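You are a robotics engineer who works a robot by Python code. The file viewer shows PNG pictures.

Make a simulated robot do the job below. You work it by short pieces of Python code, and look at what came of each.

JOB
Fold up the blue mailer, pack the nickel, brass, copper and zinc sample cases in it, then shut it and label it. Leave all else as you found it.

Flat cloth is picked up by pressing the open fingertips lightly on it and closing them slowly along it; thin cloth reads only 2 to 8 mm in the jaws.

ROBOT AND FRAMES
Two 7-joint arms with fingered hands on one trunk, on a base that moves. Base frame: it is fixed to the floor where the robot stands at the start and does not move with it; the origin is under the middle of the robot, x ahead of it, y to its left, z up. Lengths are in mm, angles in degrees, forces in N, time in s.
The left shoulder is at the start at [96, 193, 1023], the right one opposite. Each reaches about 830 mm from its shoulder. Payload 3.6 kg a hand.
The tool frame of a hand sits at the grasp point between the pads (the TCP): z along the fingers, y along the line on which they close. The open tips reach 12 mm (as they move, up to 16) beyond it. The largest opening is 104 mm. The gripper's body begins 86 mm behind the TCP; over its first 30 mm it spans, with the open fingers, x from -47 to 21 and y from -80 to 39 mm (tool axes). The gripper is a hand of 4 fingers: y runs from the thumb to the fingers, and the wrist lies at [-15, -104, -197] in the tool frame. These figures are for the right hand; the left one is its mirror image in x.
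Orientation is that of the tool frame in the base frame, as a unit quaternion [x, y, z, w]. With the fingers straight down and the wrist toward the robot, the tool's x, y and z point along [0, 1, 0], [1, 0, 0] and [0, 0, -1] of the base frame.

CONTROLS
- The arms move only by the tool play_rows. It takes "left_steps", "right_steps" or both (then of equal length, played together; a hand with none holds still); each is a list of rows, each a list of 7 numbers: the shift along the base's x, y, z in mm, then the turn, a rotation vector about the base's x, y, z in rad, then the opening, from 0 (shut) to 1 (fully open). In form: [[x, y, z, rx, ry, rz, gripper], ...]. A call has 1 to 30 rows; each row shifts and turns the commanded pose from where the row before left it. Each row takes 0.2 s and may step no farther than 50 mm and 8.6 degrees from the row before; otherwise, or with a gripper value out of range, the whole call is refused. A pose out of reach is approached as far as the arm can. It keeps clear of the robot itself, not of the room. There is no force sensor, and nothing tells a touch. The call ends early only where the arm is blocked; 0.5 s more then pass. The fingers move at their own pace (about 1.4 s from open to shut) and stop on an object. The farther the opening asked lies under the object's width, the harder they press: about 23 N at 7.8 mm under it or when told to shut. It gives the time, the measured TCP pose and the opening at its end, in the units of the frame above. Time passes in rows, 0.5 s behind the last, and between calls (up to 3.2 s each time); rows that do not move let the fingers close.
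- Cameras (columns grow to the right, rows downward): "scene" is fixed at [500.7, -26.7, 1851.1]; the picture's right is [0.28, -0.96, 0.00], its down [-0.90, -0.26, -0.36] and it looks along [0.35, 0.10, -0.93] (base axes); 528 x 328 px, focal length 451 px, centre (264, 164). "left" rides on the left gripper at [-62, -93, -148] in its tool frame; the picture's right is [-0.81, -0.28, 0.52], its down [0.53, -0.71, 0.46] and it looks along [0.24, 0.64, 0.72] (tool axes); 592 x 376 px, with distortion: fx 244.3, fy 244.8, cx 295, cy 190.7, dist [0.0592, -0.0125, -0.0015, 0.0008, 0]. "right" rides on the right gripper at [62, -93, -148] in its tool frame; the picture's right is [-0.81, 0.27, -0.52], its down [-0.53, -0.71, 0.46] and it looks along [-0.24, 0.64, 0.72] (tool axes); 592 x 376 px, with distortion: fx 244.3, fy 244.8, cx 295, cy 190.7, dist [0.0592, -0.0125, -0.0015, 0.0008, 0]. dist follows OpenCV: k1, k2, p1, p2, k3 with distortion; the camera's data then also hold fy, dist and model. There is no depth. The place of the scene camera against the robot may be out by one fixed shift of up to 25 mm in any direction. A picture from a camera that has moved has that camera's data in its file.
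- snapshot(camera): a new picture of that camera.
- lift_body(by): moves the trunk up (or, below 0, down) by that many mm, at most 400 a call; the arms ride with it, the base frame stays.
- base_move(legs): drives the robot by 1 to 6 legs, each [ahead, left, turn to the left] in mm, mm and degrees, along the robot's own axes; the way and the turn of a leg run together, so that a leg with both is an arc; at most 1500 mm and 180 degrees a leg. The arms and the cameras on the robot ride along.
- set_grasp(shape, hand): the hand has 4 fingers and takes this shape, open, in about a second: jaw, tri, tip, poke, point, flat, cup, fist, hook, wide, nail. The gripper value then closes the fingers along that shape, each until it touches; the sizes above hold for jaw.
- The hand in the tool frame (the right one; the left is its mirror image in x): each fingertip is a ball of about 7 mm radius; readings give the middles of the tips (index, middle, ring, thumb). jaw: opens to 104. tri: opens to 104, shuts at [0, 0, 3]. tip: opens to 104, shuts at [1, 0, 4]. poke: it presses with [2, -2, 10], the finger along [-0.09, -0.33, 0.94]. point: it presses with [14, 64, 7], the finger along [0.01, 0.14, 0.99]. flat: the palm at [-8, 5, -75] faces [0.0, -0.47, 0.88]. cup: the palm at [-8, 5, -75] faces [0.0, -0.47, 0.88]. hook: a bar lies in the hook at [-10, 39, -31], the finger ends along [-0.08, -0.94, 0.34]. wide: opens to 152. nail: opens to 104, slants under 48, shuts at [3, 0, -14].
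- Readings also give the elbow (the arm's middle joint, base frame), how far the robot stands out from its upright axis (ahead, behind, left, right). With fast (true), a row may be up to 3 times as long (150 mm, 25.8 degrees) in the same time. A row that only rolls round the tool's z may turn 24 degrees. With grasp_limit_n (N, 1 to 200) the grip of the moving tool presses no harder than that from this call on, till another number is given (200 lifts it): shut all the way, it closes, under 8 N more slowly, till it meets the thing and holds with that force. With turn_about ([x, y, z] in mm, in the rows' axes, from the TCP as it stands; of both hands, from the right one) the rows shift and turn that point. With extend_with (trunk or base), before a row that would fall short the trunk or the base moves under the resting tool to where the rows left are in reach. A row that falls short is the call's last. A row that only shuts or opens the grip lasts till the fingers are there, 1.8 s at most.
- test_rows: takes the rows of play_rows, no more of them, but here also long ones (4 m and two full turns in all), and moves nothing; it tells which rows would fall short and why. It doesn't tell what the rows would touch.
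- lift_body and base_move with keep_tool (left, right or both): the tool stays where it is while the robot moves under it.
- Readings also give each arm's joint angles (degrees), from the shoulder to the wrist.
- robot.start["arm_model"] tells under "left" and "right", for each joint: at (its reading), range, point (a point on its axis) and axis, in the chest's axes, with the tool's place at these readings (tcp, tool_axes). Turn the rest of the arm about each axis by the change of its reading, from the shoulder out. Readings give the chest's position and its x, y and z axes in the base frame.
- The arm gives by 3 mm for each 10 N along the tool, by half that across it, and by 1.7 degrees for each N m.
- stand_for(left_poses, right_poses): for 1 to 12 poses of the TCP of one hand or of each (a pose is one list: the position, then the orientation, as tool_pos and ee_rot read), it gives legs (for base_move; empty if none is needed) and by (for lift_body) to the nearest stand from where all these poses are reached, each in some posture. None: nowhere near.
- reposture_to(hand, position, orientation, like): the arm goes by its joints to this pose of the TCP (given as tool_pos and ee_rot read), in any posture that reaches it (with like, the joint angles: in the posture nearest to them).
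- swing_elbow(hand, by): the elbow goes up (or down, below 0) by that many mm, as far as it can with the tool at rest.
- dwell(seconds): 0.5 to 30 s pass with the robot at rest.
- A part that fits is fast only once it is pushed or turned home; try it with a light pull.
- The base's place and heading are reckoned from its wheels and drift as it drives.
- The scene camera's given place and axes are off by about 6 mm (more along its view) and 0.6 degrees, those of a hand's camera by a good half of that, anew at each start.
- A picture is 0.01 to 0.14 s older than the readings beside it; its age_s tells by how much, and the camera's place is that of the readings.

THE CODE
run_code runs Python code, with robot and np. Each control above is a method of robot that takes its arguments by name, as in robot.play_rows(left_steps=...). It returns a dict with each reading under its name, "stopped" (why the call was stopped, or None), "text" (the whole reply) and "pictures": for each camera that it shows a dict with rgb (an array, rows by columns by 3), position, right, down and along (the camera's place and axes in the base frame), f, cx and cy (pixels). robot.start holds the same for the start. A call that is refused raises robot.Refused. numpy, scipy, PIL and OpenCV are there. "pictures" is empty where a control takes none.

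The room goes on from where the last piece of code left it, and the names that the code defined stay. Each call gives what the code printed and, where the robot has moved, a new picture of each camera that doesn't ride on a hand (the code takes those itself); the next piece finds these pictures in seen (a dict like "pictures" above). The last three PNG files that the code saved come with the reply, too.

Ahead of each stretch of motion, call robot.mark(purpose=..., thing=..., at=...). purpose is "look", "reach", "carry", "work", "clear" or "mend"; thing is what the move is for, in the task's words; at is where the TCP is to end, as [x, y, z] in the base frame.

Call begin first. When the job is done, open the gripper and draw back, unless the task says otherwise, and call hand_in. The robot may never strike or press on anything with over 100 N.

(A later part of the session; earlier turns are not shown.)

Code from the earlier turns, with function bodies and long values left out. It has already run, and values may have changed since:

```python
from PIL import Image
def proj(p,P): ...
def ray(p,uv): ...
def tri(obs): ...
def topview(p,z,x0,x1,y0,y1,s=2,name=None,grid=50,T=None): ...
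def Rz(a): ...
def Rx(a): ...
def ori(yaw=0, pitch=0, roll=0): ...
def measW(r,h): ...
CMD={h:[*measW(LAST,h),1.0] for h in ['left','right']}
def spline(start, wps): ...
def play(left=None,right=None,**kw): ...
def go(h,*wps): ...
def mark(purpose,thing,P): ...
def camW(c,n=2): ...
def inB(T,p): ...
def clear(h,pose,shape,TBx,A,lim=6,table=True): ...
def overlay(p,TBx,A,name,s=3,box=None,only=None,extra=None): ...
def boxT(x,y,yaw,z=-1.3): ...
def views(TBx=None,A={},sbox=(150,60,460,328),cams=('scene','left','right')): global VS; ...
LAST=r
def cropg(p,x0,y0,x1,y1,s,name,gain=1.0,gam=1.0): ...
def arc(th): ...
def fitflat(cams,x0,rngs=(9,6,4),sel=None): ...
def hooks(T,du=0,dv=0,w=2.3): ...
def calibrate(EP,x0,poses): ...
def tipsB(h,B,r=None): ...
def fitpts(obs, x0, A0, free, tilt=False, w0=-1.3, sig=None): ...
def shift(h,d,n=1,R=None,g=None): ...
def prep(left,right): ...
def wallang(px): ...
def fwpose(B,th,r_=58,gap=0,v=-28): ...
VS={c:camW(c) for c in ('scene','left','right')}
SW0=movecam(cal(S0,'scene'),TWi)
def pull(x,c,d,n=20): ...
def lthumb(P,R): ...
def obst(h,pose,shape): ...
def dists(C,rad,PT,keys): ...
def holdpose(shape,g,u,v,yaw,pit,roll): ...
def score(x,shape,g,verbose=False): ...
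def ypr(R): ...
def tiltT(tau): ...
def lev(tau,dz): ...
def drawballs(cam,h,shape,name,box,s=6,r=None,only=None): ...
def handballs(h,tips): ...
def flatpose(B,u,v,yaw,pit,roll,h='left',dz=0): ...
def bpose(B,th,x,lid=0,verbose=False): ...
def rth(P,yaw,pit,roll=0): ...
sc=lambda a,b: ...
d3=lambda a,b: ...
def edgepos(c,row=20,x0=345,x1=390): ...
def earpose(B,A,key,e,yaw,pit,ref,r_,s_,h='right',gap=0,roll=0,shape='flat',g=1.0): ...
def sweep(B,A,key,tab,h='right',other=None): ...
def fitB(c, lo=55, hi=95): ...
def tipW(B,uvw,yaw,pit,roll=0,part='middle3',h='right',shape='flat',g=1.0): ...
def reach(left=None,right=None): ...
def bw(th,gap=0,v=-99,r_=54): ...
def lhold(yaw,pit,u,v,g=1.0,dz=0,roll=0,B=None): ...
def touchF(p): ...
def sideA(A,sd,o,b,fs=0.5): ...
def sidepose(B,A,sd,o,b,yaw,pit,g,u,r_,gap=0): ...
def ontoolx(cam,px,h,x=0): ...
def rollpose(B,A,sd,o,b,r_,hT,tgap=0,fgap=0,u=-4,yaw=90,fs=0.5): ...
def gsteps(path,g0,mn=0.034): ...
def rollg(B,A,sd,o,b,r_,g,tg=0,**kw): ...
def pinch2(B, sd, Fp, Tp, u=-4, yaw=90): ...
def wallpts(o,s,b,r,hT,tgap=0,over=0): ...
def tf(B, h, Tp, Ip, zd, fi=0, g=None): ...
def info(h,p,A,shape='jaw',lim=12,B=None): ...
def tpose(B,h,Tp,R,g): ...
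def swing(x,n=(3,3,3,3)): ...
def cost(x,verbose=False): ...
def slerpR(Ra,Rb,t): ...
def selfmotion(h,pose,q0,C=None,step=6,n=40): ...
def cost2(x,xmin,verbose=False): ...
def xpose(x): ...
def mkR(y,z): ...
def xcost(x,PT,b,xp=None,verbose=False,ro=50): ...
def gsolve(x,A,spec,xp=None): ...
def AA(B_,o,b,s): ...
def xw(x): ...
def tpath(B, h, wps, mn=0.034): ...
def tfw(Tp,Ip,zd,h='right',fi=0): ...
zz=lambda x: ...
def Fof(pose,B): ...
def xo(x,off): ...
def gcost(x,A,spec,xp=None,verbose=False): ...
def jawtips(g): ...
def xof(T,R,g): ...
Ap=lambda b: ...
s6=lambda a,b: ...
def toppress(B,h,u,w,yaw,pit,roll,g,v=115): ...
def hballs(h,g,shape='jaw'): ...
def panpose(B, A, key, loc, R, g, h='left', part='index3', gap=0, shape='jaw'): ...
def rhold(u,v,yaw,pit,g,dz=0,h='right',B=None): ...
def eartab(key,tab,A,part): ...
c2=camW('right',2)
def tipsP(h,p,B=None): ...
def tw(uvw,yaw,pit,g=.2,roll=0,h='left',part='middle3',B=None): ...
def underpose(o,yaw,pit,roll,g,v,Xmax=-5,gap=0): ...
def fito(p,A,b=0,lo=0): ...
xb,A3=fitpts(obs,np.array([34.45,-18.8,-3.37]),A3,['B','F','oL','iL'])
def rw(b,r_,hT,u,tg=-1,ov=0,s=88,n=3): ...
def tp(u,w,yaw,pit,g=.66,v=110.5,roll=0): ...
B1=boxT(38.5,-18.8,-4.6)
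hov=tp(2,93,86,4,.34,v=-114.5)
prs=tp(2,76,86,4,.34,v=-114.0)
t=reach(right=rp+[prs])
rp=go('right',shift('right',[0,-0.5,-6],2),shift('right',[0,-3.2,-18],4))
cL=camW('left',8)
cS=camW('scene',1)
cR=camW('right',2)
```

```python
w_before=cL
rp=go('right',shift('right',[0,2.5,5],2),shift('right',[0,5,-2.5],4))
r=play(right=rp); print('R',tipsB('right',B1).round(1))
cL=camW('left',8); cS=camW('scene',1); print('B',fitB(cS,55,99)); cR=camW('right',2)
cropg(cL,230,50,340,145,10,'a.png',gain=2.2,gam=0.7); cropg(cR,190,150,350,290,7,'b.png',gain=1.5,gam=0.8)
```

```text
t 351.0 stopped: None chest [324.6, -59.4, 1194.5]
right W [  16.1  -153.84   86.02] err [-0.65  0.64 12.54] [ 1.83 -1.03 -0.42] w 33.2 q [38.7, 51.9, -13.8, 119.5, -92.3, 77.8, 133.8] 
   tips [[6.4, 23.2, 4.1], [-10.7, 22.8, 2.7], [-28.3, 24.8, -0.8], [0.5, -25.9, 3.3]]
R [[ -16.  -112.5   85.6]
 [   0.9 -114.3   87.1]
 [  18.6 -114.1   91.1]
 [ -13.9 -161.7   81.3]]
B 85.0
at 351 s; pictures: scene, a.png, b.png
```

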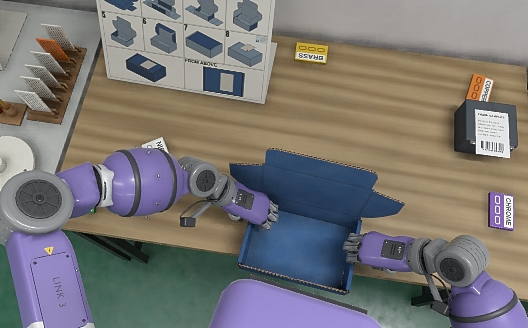

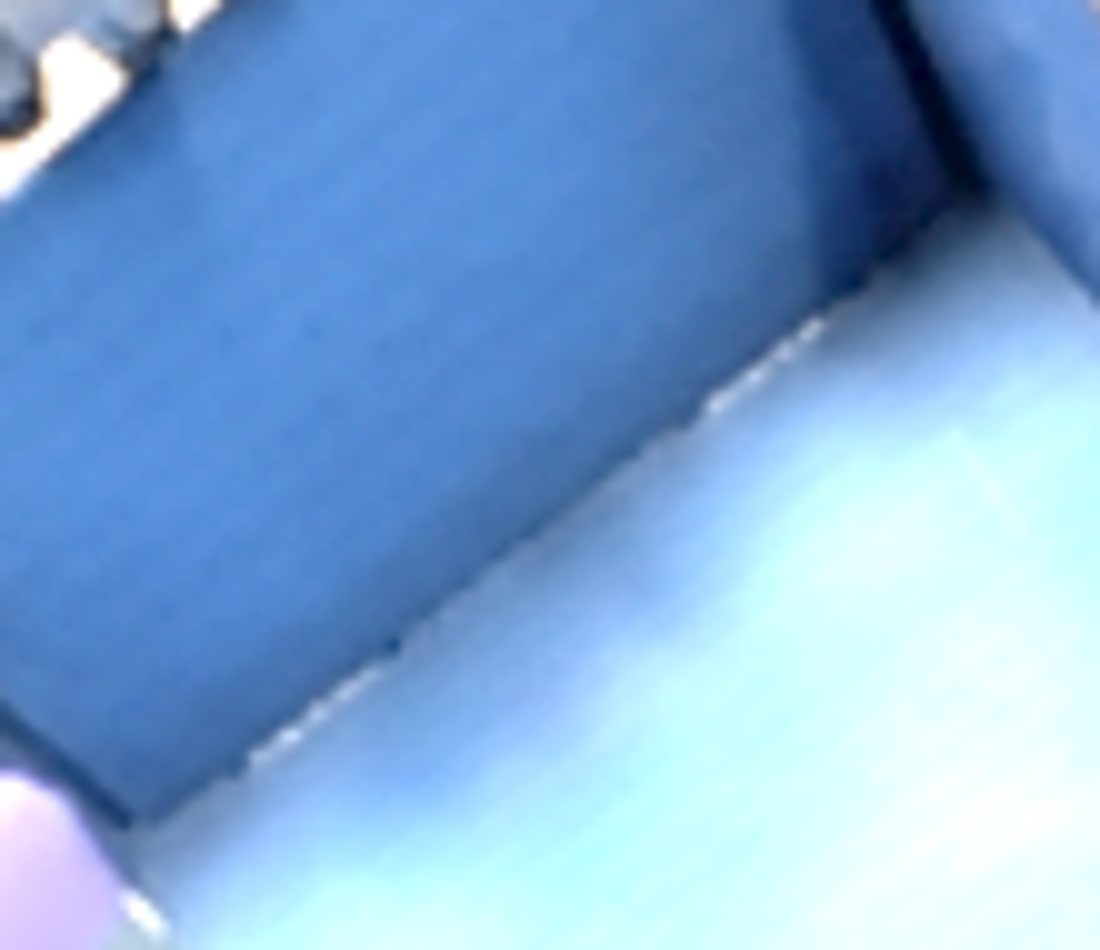

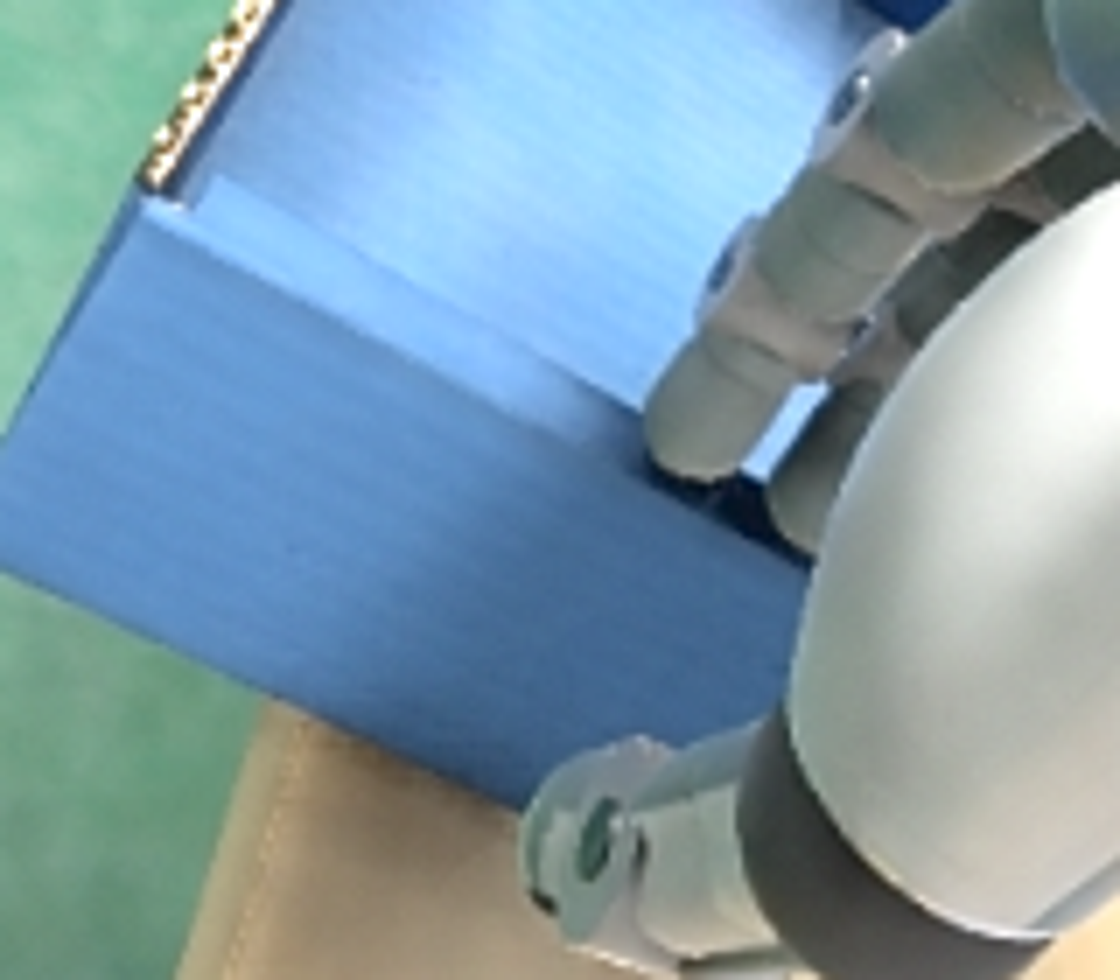

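```python
rp=go('right',shift('right',[0,-1,14],2),shift('right',[0,-12,42],2),(np.array([18,-243,130.]),ori(72,0),1.0,5))
rp=gsteps(rp,CMD['right'][2])
Pm,Rm=measW(LAST,'left'); loc=inB(np.linalg.inv(B1),Pm); print(loc)
B2=boxT(88,80,0); Rrel=B1[:3,:3].T@CMD['left'][1]
P0=CMD['left'][0].copy()
lp=[tuple(CMD['left'])]*3+[(P0,CMD['left'][1],g) for g in (0.25,0.17,0.1,0.05,0.05)]
lp2=spline(list(lp[-1]),[(inB(B2,[loc[0]+1,116,loc[2]-0.4]),B2[:3,:3]@Rrel,0.05,8)])
t=reach(left=lp+lp2,right=rp); print(t)
if t.startswith('every'):
    mark('clear','right side wall of the blue mailer',rp[-1][0])
    r=play(left=lp[:8],right=rp[:8])
    mark('carry','blue mailer (fully onto the table)',lp2[-1][0])
    r=play(left=lp2,right=rp[8:])
    views(B2,A3,sbox=(120,60,430,328))
```

```text
[ 27.8  116.58  38.82]
every row is in reach
t 353.8 stopped: None chest [325.7, -59.1, 1193.7]
left W [75.9  93.21 38.62] err [0.37 1.84 0.92] [ 0.19 -0.1   0.15] w 9.4 q [126.7, 35.4, -132.8, 99.1, -39.1, 28.5, 106.9] 
   tips [[-6.4, 10.2, 2.3], [11.8, 9.4, 2.6], [27.5, 9.8, -0.2], [-1.7, -10.0, 1.9]]
right W [  14.41 -230.53  126.62] err [-3.37  0.73 -2.72] [-0.03  0.01 -0.15] w 92.1 q [33.9, 62.2, -1.2, 119.7, -85.8, 81.1, 137.3] 
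   tips [[5.5, 51.7, 3.4], [-11.3, 51.8, 3.8], [-28.5, 51.3, 1.2], [0.5, -52.8, 2.6]]
t 355.9 stopped: None chest [325.6, -59.0, 1194.2]
left W [118.89 197.82  37.12] err [2.08 1.82 0.  ] [ 0.09  0.06 -0.09] w 8.2 q [121.0, 47.3, -125.5, 87.1, -38.4, 42.9, 96.2] 
   tips [[-6.5, 9.2, 3.4], [10.0, 9.0, 3.1], [26.8, 8.6, 0.2], [-0.3, -11.2, 2.2]]
right W [  16.22 -243.7   127.82] err [-1.78 -0.7  -2.18] [ 0.17 -0.27 -0.06] w 98.9 q [32.1, 63.2, 0.8, 118.7, -85.4, 80.7, 136.7] 
   tips [[6.2, 57.8, 3.0], [-11.4, 59.6, 4.3], [-28.4, 59.3, 1.3], [-0.3, -58.7, 2.5]]
at 356 s; pictures: scene, a.png, b.png, c.png
```

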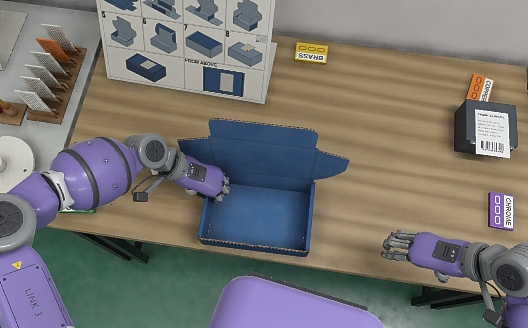

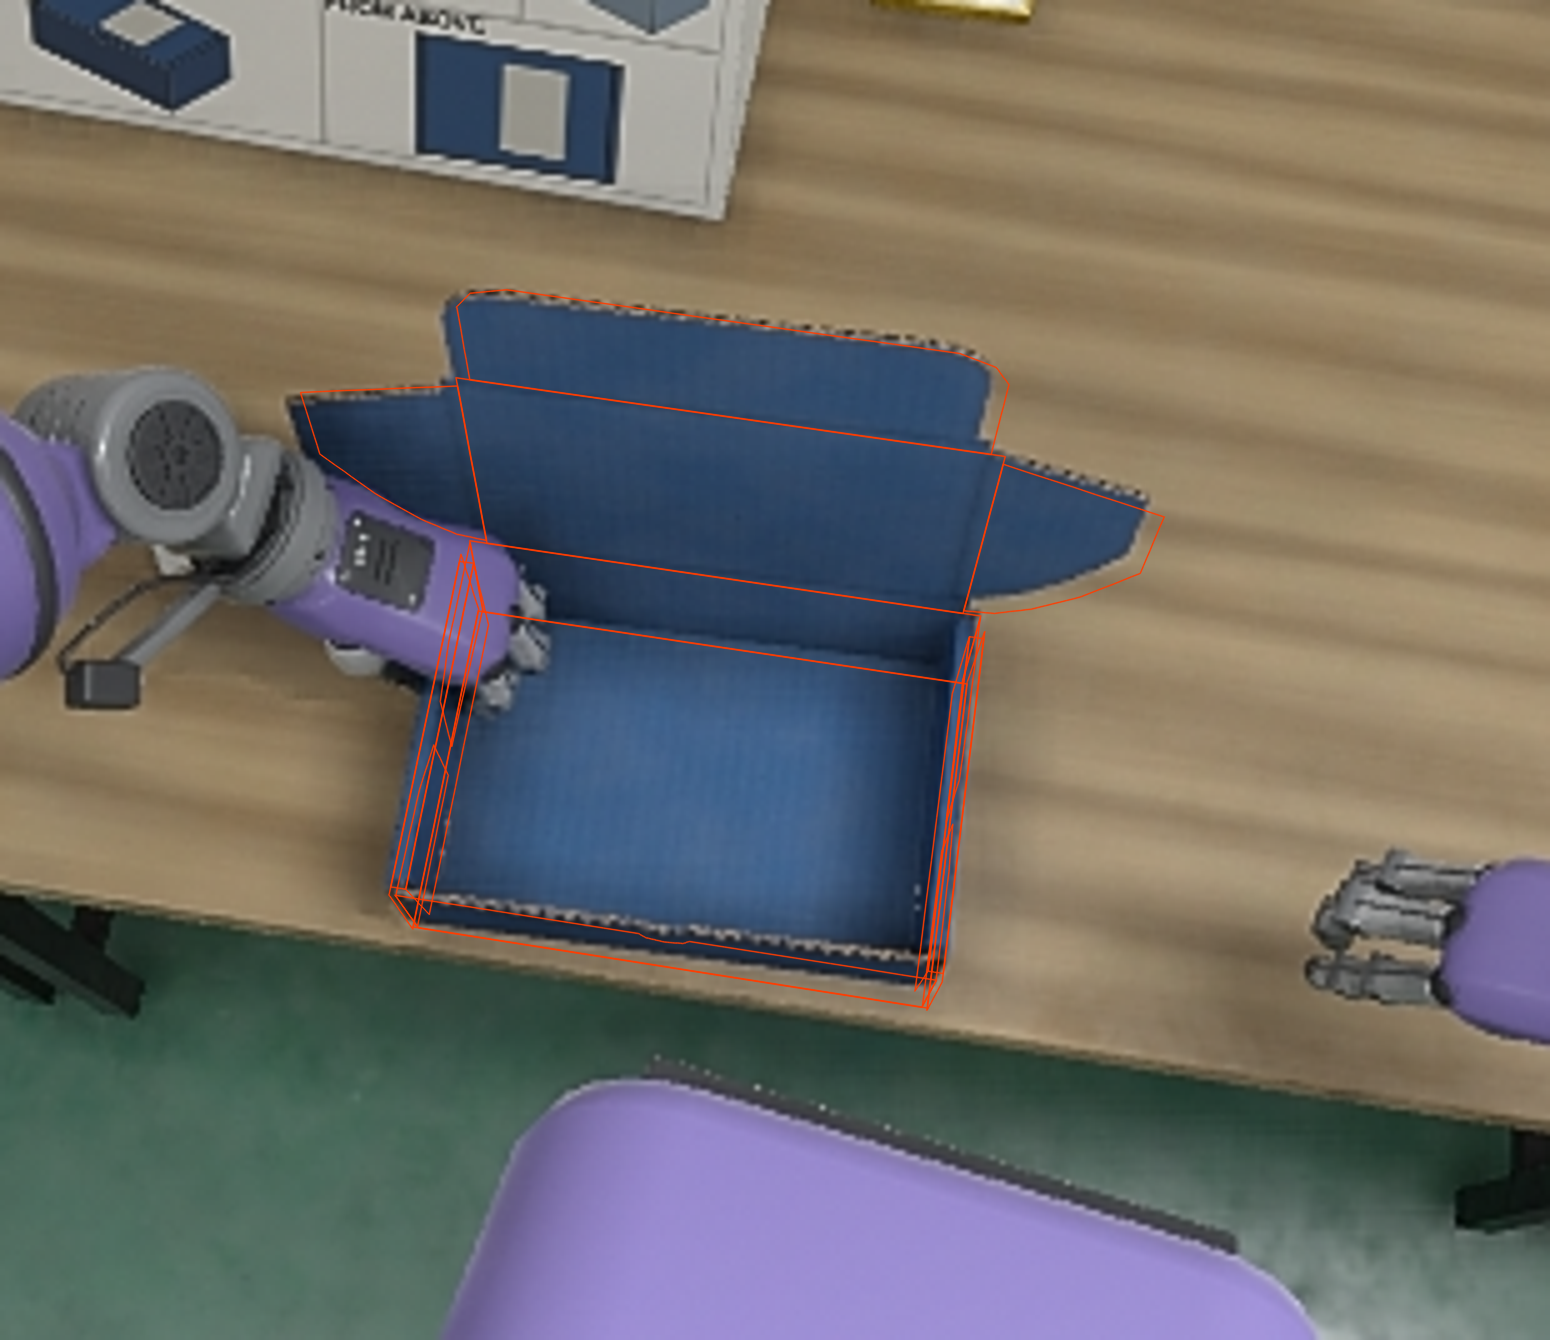

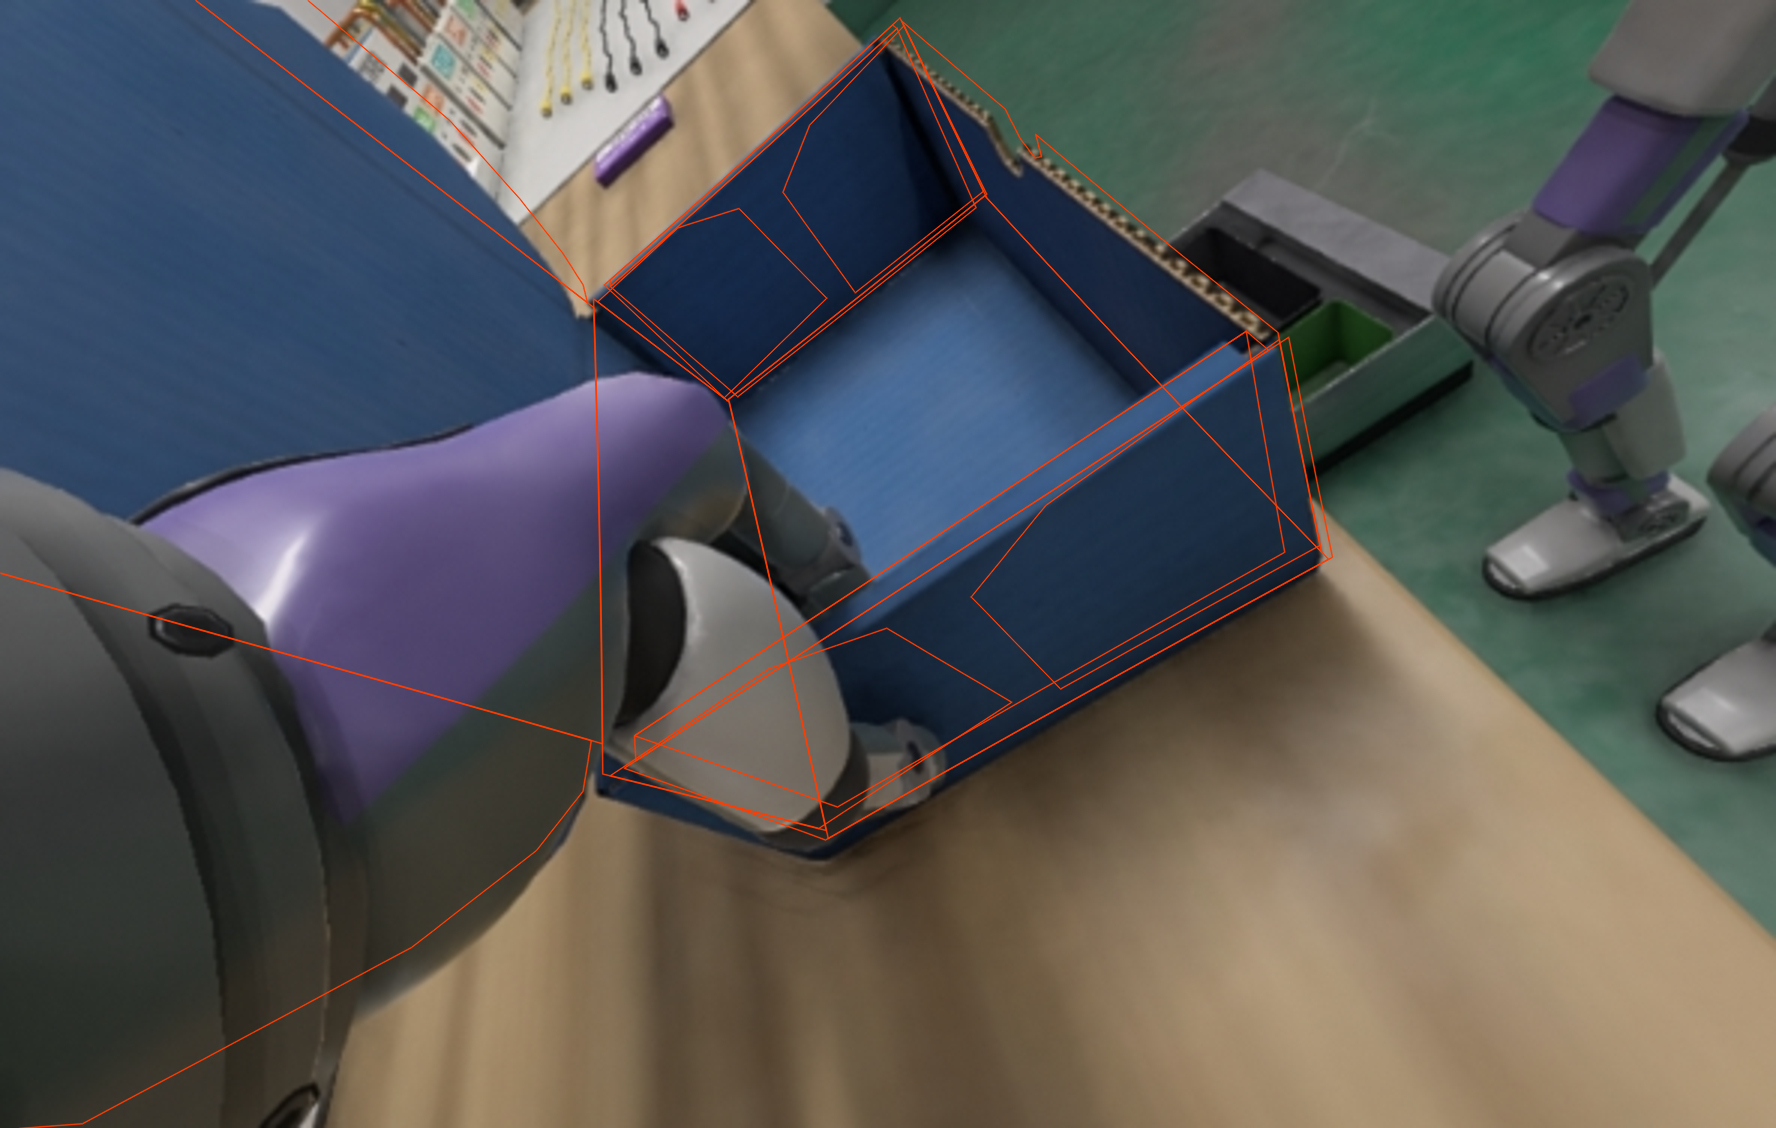

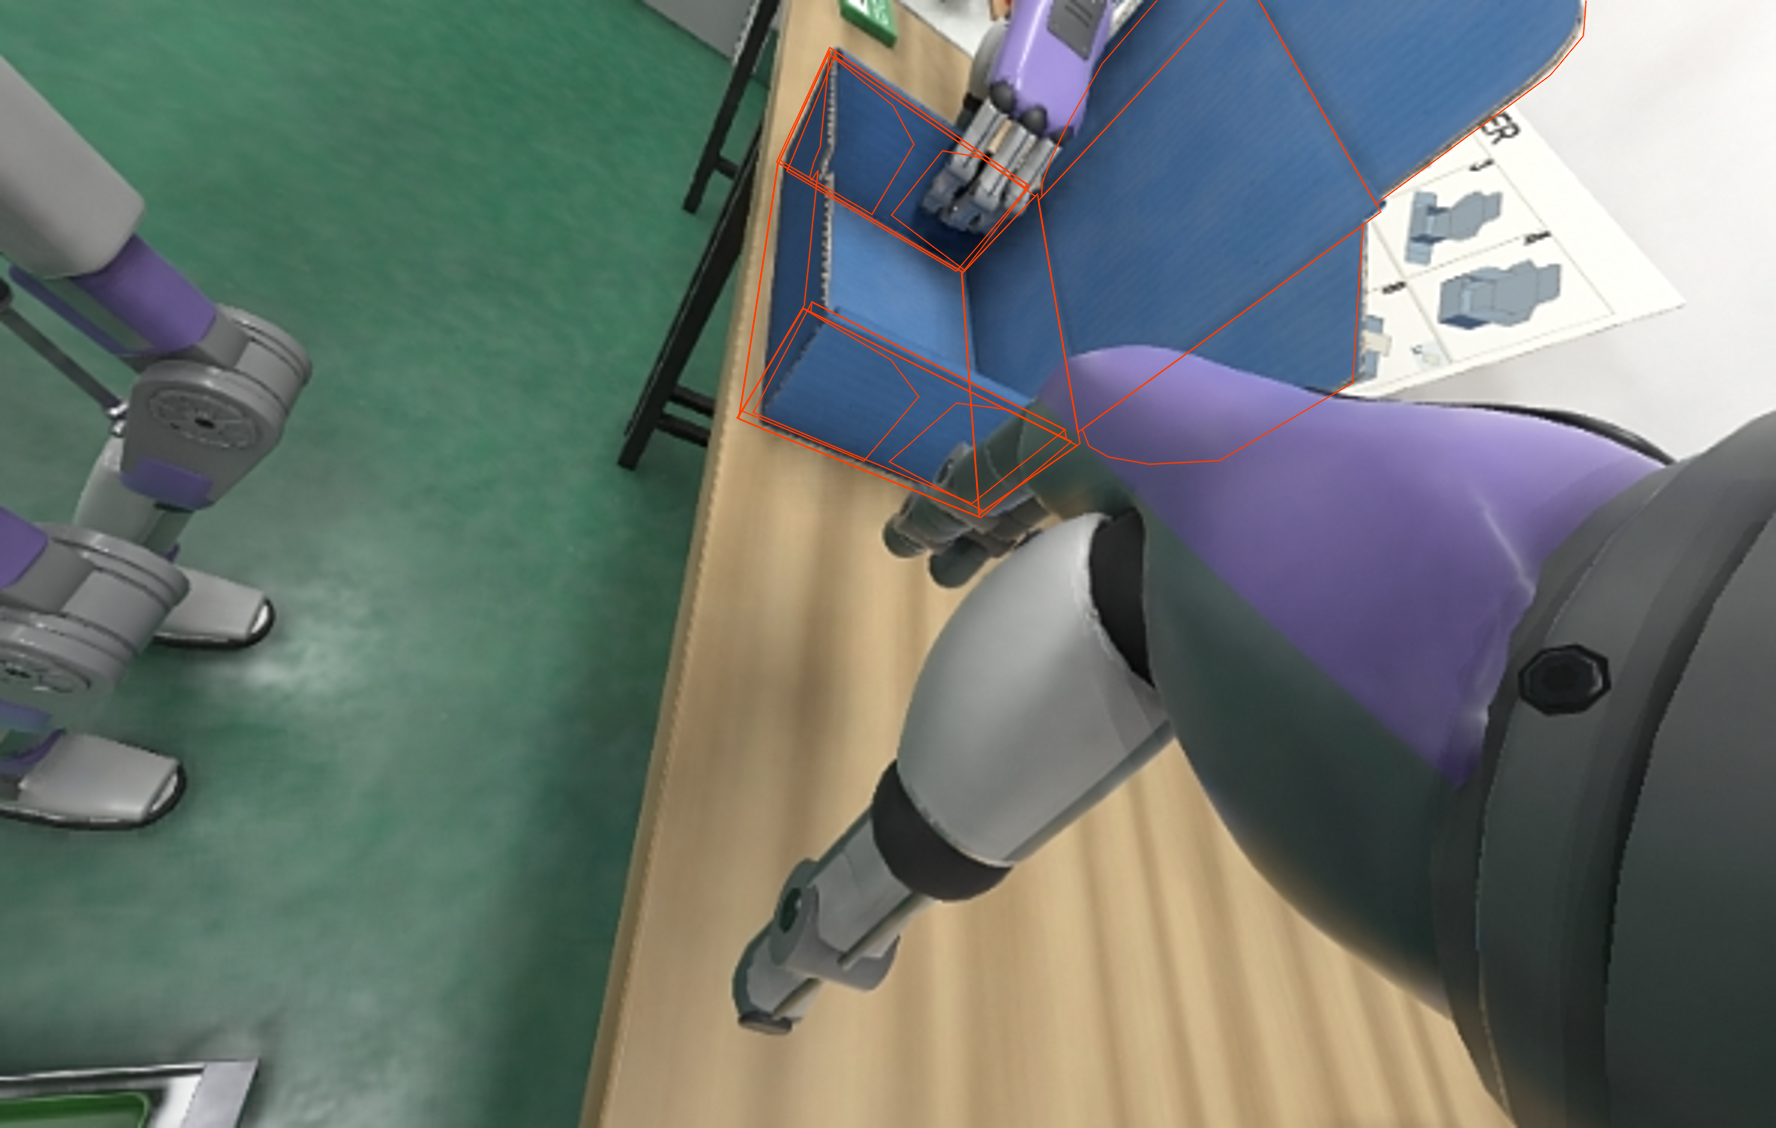

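```python
cS=camW('scene',10)
print(SW0['position'],cS['position'])
ims=[topview(SW0,14,120,280,280,440,s=4,grid=20),topview(SW0,14,-20,140,440,600,s=4,grid=20)]
Image.fromarray(np.concatenate(ims,1)).save('a.png')
ims=[topview(cS,14,480,640,-70,90,s=4,grid=20),topview(cS,14,430,590,-510,-350,s=4,grid=20)]
Image.fromarray(np.concatenate(ims,1)).save('b.png')
cropg(c2,390,35,460,95,14,'c.png')
```

```text
[-160.83   26.59 1032.46] [-160.83   26.59 1032.46]
at 356 s; pictures: a.png, b.png, c.png
```

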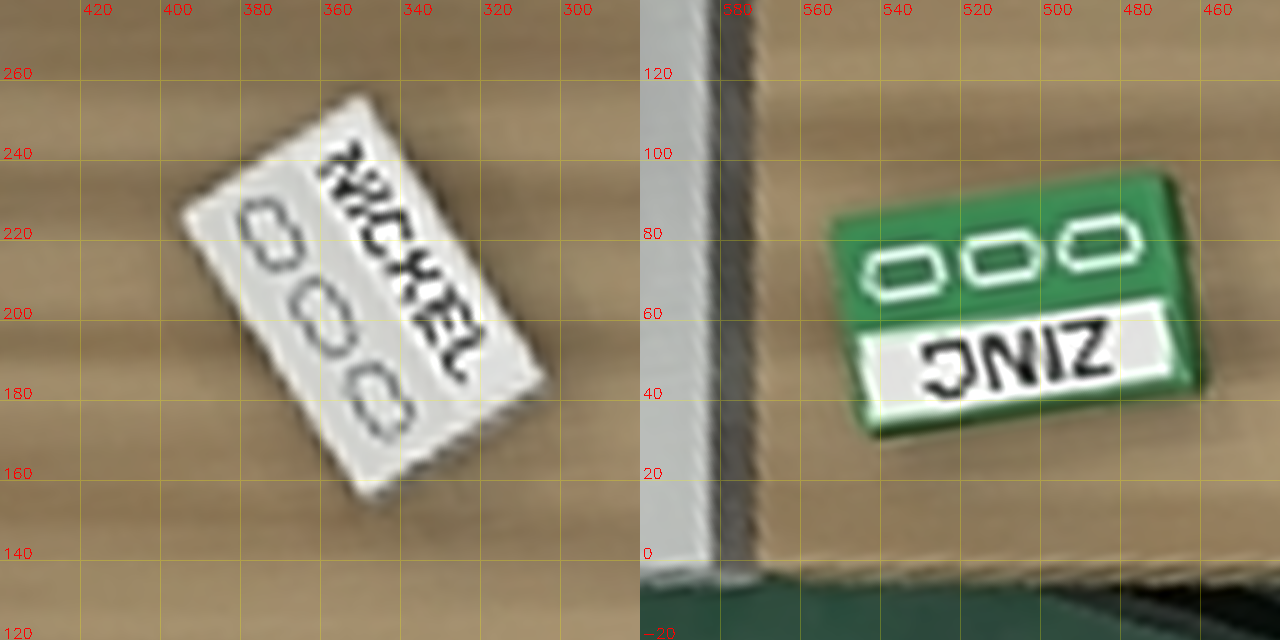

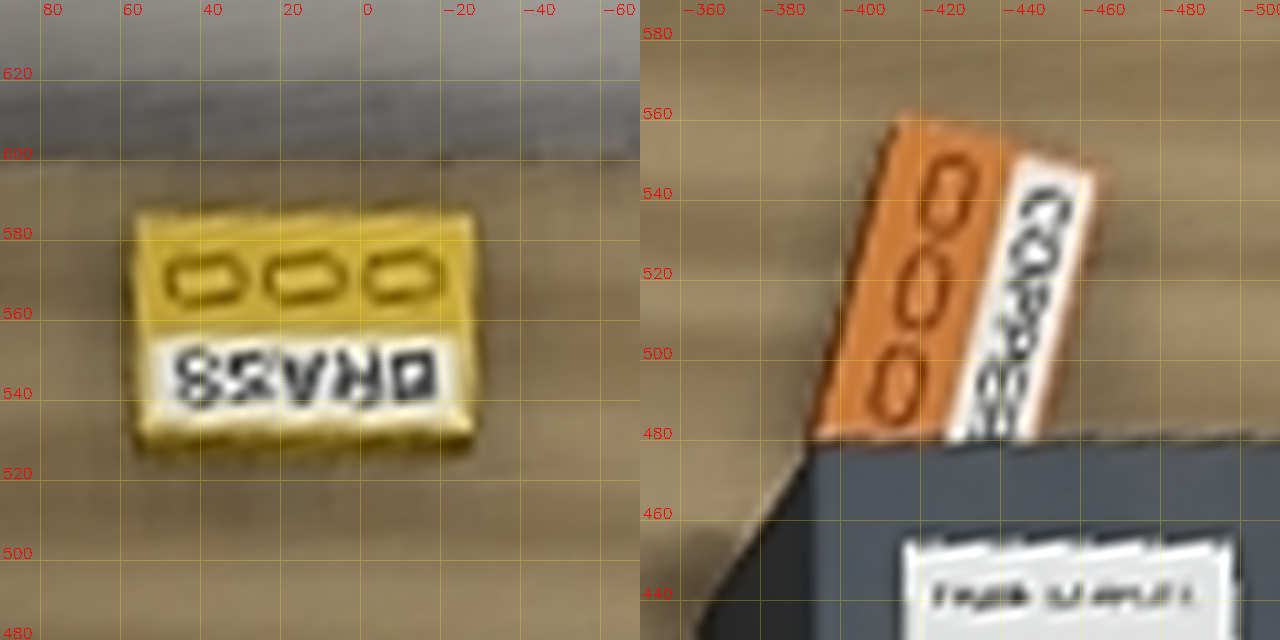

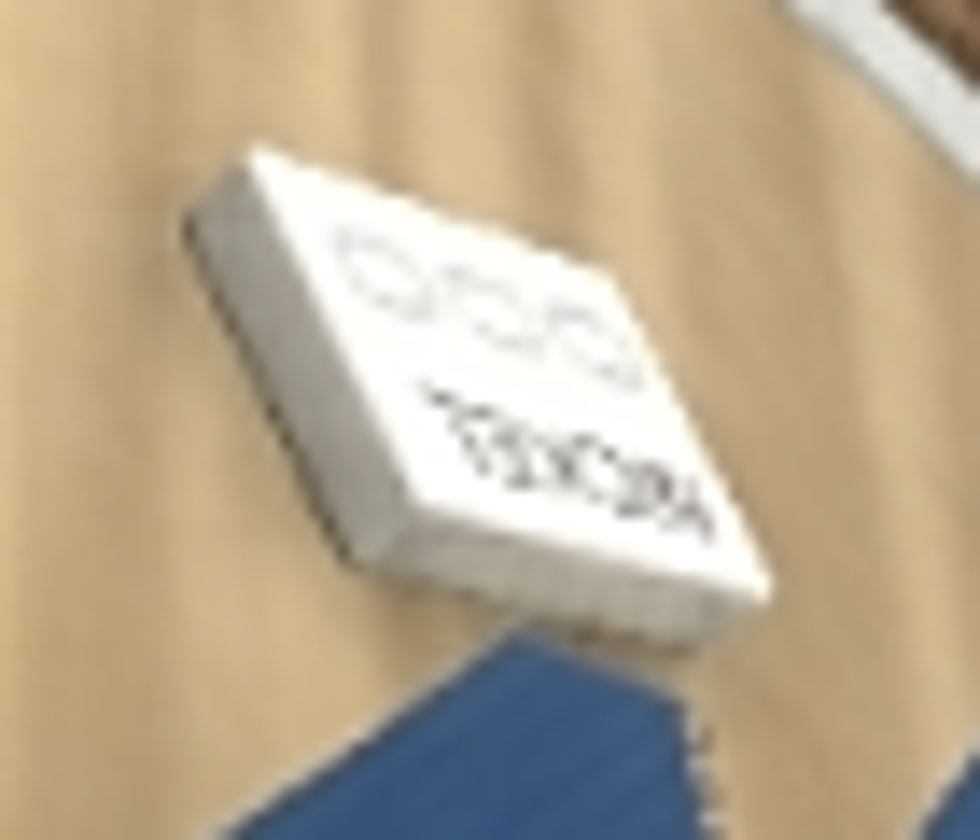

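```python
f=lambda x,y:(390+x/14,35+y/14)
for nm,P,tp_,bt in (('a',(155.5,349),f(255,148),f(186,220)),('b',(185.5,303.5),f(422,503),f(350,565)),('c',(257,350),f(772,592),f(698,652))):
    X,e=tri([(SW0,proj(SW0,[*P,14])[0]),(c2,tp_)]); v=ray(c2,bt)[0]; t=np.linalg.norm((X-c2['position'])[:2])/np.linalg.norm(v[:2]); print(nm,X.round(1),np.round(e,1),(c2['position']+t*v).round(1))
sc2=lambda x,y:(120+x/5,60+y/5)
L_,R_,S_=VS['left'],VS['right'],VS['scene']
obs=[(S_,'dL',(274.5,176,0),sc2(287,402)),(S_,'dR',(274.5,-176,0),sc2(1149,498)),(S_,'F',(-154.7,116.5,0),sc2(392,893)),(S_,'F',(-154.7,-116.5,0),sc2(940,961)),(S_,'B',(155,-116.5,0),sc2(975,599)),
(L_,'F',(-154.7,-116.5,0),d3(885,38)),(L_,'F',(-154.7,-11,0),d3(990,118)),(L_,'oL',(-78.5,119,-1.5),d3(1321,570)),(L_,'oL',(78.5,119,-1.5),d3(826,860)),
(R_,'F',(-154.7,-116.5,0),d3(827,312)),(R_,'oR',(-78.5,-119,-1.5),d3(764,421)),(R_,'F',(-154.7,116.5,0),d3(835,51)),(R_,'lid',(305.5,-108.5,0),d3(1385,203))]
xb,A3=fitpts(obs,np.array([92,83,2.]),A3,['B','F'])
B1=boxT(*xb)
def rect(c,ang,z,L=85,Wd=54.5): 
    return np.array([[*c,z]])+np.array([[L/2,Wd/2,0],[-L/2,Wd/2,0],[-L/2,-Wd/2,0],[L/2,-Wd/2,0]])@Rz(ang).T
CASE={'nickel':((206.2,349.5),33),'zinc':((64.7,507),97.5),'brass':((559.5,14),90),'copper':((513.6,-430.3),-15)}
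```

```text
a [157.7 349.2  12. ] [1.6 1.6] [159.4 348.5   2.2]
b [187.3 303.9  11.4] [0.9 0.9] [188.1 303.5   2. ]
c [257.9 350.7  11.8] [0. 0.] [258.2 350.5   1.6]
pose [95.03, 82.45, 1.75] {'B': 85.9, 'F': 87.7} res [-0.4, -0.3, 0.6, 0.5, 0.7, -0.1, -0.3, -0.1, -0.7, -0.4, -0.4, -0.3, -0.0, 1.1, 0.5, -0.5, -1.8, 1.7, -2.1, 0.5, -2.7, 2.2, -1.3, 0.1, -1.1, 1.1]
at 356 s; pictures: none, as the robot has not moved
```

```python
CASE['nickel']=((207.5,350),33)
def gpose(h,c,head,w,roll=0,g=0.72,off=5):
    R=ori(head,0,roll); ax=ori(head,0,0)[:,0]*(1 if h=='right' else -1)
    return (np.array([*c,w])+ax*off,R,g)
gN=gpose('left',CASE['nickel'][0],-57,9.3)
hv=(gN[0]+[-4,0,38],gN[1],0.72)
lp=go('left',shift('left',[-1,0,2],2,g=0.2),shift('left',[-8,2,62],3,g=0.4),(np.array([112,290,104.]),ori(-80,0),0.6,3),(np.array([165,350,80.]),ori(-64,0),0.72,3),(*hv,3))
lp=gsteps(lp,CMD['left'][2]); lp[-1]=hv
print([(k,clear('left',p,'jaw',B1,A3,lim=9)) for k,p in enumerate(lp) if clear('left',p,'jaw',B1,A3,lim=9)],[round(p[2],2) for p in lp])
t=reach(left=lp+[gN]); print(t)
ok=all(min([v[0] for v in clear('left',p,'jaw',B1,A3,lim=9).values()]+[9])>3 for p in lp[2:])
if t.startswith('every') and ok:
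    mark('reach','nickel sample case',gN[0])
    r=play(left=lp)
    cL=camW('left',3); overlay(cL,None,{},'a.png',s=4,box=(140,120,460,376),extra=[rect(*CASE['nickel'],12)])
```

```text
[(0, {'eBL': (0.4, 'th3', 'out'), 'oL': (-2.1, 'th3', 'out'), 'iL': (4.3, 'index3', 'out')}), (1, {'eBL': (4.1, 'th3', 'out'), 'oL': (1.6, 'th3', 'out'), 'iL': (8.1, 'th3', 'in')}), (2, {'eBL': (7.6, 'th3', 'out'), 'oL': (5.1, 'th3', 'out')}), (8, {'dL': (5.7, 'ring1', 'in')})] [0.12, 0.2, 0.27, 0.33, 0.4, 0.47, 0.53, 0.6, 0.64, 0.68, 0.72, 0.72, 0.72, 0.72]
every row is in reach
t 359.6 stopped: None chest [326.3, -60.4, 1191.4]
left W [198.02 349.33  47.12] err [-1.28  2.05 -0.18] [ 0.09  0.14 -0.14] w 77.5 q [117.6, 54.2, -119.8, 66.3, -37.0, 44.8, 107.1] 
   tips [[-7.2, 45.5, 3.5], [11.5, 45.1, 4.1], [28.3, 45.3, 1.3], [0.6, -44.9, 3.3]]
at 360 s; pictures: scene, a.png
```

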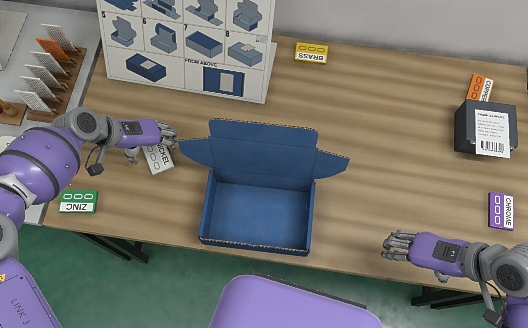

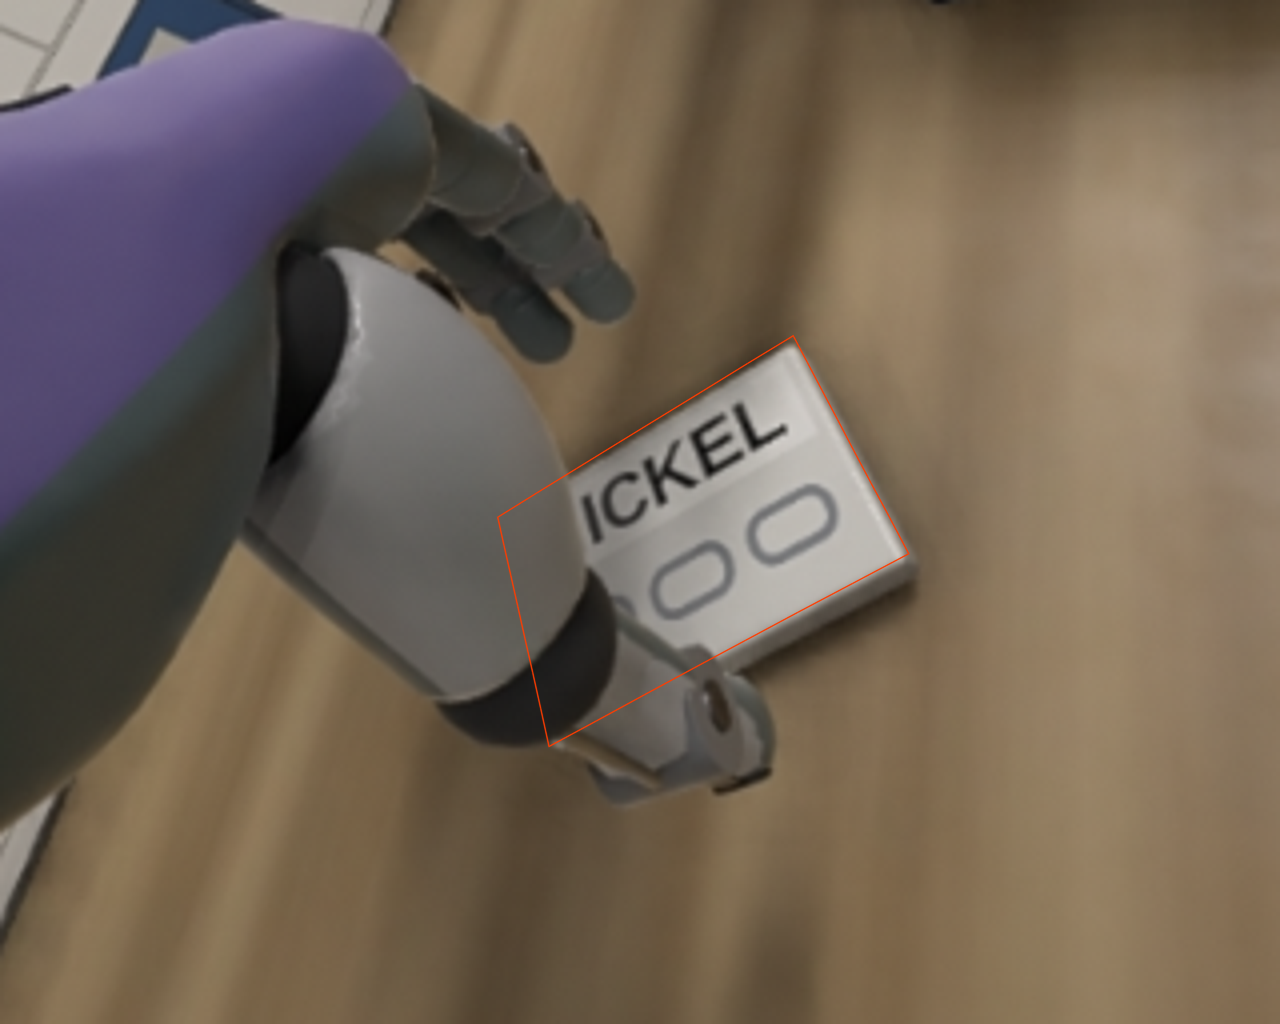

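```python
P=gN[0]+[1.2,-1.2,0.2]
lp=go('left',(P,gN[1],0.66,4)); lp=[(p[0],p[1],g) for p,g in zip(lp,(0.72,0.72,0.72,0.66))]+[(P,gN[1],0.40)]
r=play(left=lp); print(tipsB('left',np.eye(4)).round(1))
if 48<r['left_gripper_width']<60:
    mark('carry','nickel sample case',inB(B1,[8,50,13]))
    r=play(left=go('left',shift('left',[-14,0,38],3)))
    cL=camW('left',2); cropg(cL,140,120,460,376,4,'a.png')
```

```text
t 362.1 stopped: None chest [326.4, -60.4, 1191.4]
left W [204.89 348.58   9.42] err [ 0.38  2.51 -0.08] [-0.14  0.09  0.26] w 46.9 q [110.6, 50.7, -116.9, 59.6, -34.0, 43.8, 102.3] 
   tips [[-5.5, 31.8, 3.7], [11.0, 32.3, 3.7], [28.4, 31.9, -0.2], [-1.5, -31.9, 3.0]]
[[217.7 319.    5.8]
 [231.8 327.6   5.7]
 [246.1 337.5   9.6]
 [186.1 374.4   6.4]]
at 362 s; pictures: scene
```

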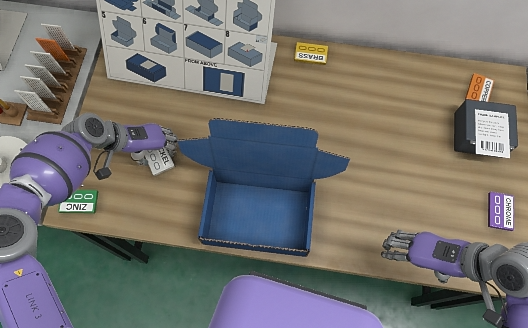

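```python
Rb=B1[:3,:3]@ori(-90,0)
plN=inB(B1,[3,49,0]); plN[2]=12.6
lp=go('left',shift('left',[-16,0,40],3),(np.array([122,300,108.]),ori(-76,0),.4,4),(np.array([plN[0],190,112.]),Rb,.4,3),(plN+[0,4,80],Rb,.4,3),(plN+[0,0,30],Rb,.4,3))
print([(k,clear('left',p,'jaw',B1,A3,lim=14)) for k,p in enumerate(lp) if clear('left',p,'jaw',B1,A3,lim=14)])
print([inB(np.linalg.inv(B1),p[0]).round(0).tolist() for p in lp])
t=reach(left=lp); print(t)
ok=all(min([v[0] for v in clear('left',p,'jaw',B1,A3,lim=9).values()]+[9])>5 for p in lp[2:])
if t.startswith('every') and ok:
    mark('carry','nickel sample case',plN)
    r=play(left=lp)
    cL=camW('left',2); overlay(cL,B1,A3,'a.png',s=3,only=['base','F','B','oL'])
```

```text
[(0, {'table': (10.8, 'middle3')}), (5, {'dL': (6.1, 'middle1', 'in')}), (6, {'dL': (3.9, 'ring1', 'in')}), (14, {'sL': (10.8, 'th2', 'out'), 'iL': (9.7, 'th2', 'out')}), (15, {'oL': (12.9, 'th1', 'in'), 'sL': (7.7, 'th1', 'out'), 'iL': (6.9, 'th1', 'out')})]
[[115.0, 260.0, 20.0], [109.0, 260.0, 35.0], [101.0, 261.0, 51.0], [89.0, 257.0, 67.0], [69.0, 248.0, 86.0], [49.0, 233.0, 101.0], [34.0, 217.0, 109.0], [21.0, 186.0, 111.0], [10.0, 143.0, 113.0], [5.0, 107.0, 113.0], [4.0, 83.0, 110.0], [3.0, 63.0, 103.0], [3.0, 53.0, 94.0], [3.0, 51.0, 78.0], [3.0, 49.0, 58.0], [3.0, 49.0, 44.0]]
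every row is in reach
at 362 s; pictures: scene
```

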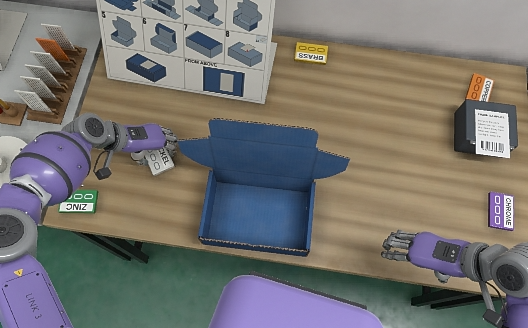

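```python
for v in (49,42,38):
    P=inB(B1,[3,v,0]); P[2]=12.6; print(v,clear('left',(P,Rb,.5),'jaw',B1,A3,lim=14,table=False),clear('left',(P,Rb,.64),'jaw',B1,A3,lim=14,table=False))
plN=inB(B1,[3,40,0]); plN[2]=12.6
lp=go('left',shift('left',[-20,4,38],3),(np.array([108,318,104.]),ori(-78,0),.4,4),(np.array([plN[0]-3,195,112.]),Rb,.4,3),(plN+[0,4,80],Rb,.4,3),(plN+[0,0,22],Rb,.4,3))
print([(k,clear('left',p,'jaw',B1,A3,lim=14)) for k,p in enumerate(lp) if clear('left',p,'jaw',B1,A3,lim=14)])
t=reach(left=lp); print(t)
ok=all(min([v[0] for v in clear('left',p,'jaw',B1,A3,lim=9).values()]+[9])>7 for p in lp[2:])
if t.startswith('every') and ok:
    mark('carry','nickel sample case',plN)
    r=play(left=lp)
    cL=camW('left',2); overlay(cL,B1,A3,'a.png',s=3,only=['base','F','B','oL'])
```

```text
49 {'base': (1.4, 'middle3', 'in'), 'eFL': (8.3, 'th1', 'in'), 'eBL': (9.5, 'th1', 'in'), 'oL': (9.5, 'th1', 'in'), 'sL': (9.3, 'thball', 'out'), 'iL': (3.0, 'th1', 'out')} {'base': (1.3, 'middle3', 'in'), 'eFL': (5.9, 'th1', 'in'), 'eBL': (7.1, 'th1', 'in'), 'oL': (6.8, 'th1', 'in'), 'sL': (7.9, 'thball', 'out'), 'iL': (0.3, 'th1', 'out')}
42 {'base': (1.4, 'middle3', 'in'), 'iL': (10.0, 'th1', 'out')} {'base': (1.3, 'middle3', 'in'), 'eFL': (12.5, 'th1', 'in'), 'eBL': (13.4, 'th1', 'in'), 'oL': (13.8, 'th1', 'in'), 'iL': (7.3, 'th1', 'out')}
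38 {'base': (1.4, 'middle3', 'in'), 'iL': (14.0, 'th1', 'out')} {'base': (1.3, 'middle3', 'in'), 'iL': (11.3, 'th1', 'out')}
[(0, {'table': (10.3, 'middle3')}), (15, {'iL': (13.6, 'th1', 'out')})]
every row is in reach
t 366.0 stopped: None chest [327.2, -59.4, 1193.2]
left W [ 96.5  123.28  35.72] err [-0.31  0.75  1.12] [ 0.22 -0.13  0.27] w 47.7 q [120.8, 42.2, -123.4, 96.9, -52.8, 33.3, 118.2] 
   tips [[-5.5, 31.8, 3.7], [11.4, 31.3, 4.1], [28.4, 31.9, -0.2], [0.0, -33.3, 2.1]]
at 366 s; pictures: scene, a.png
```

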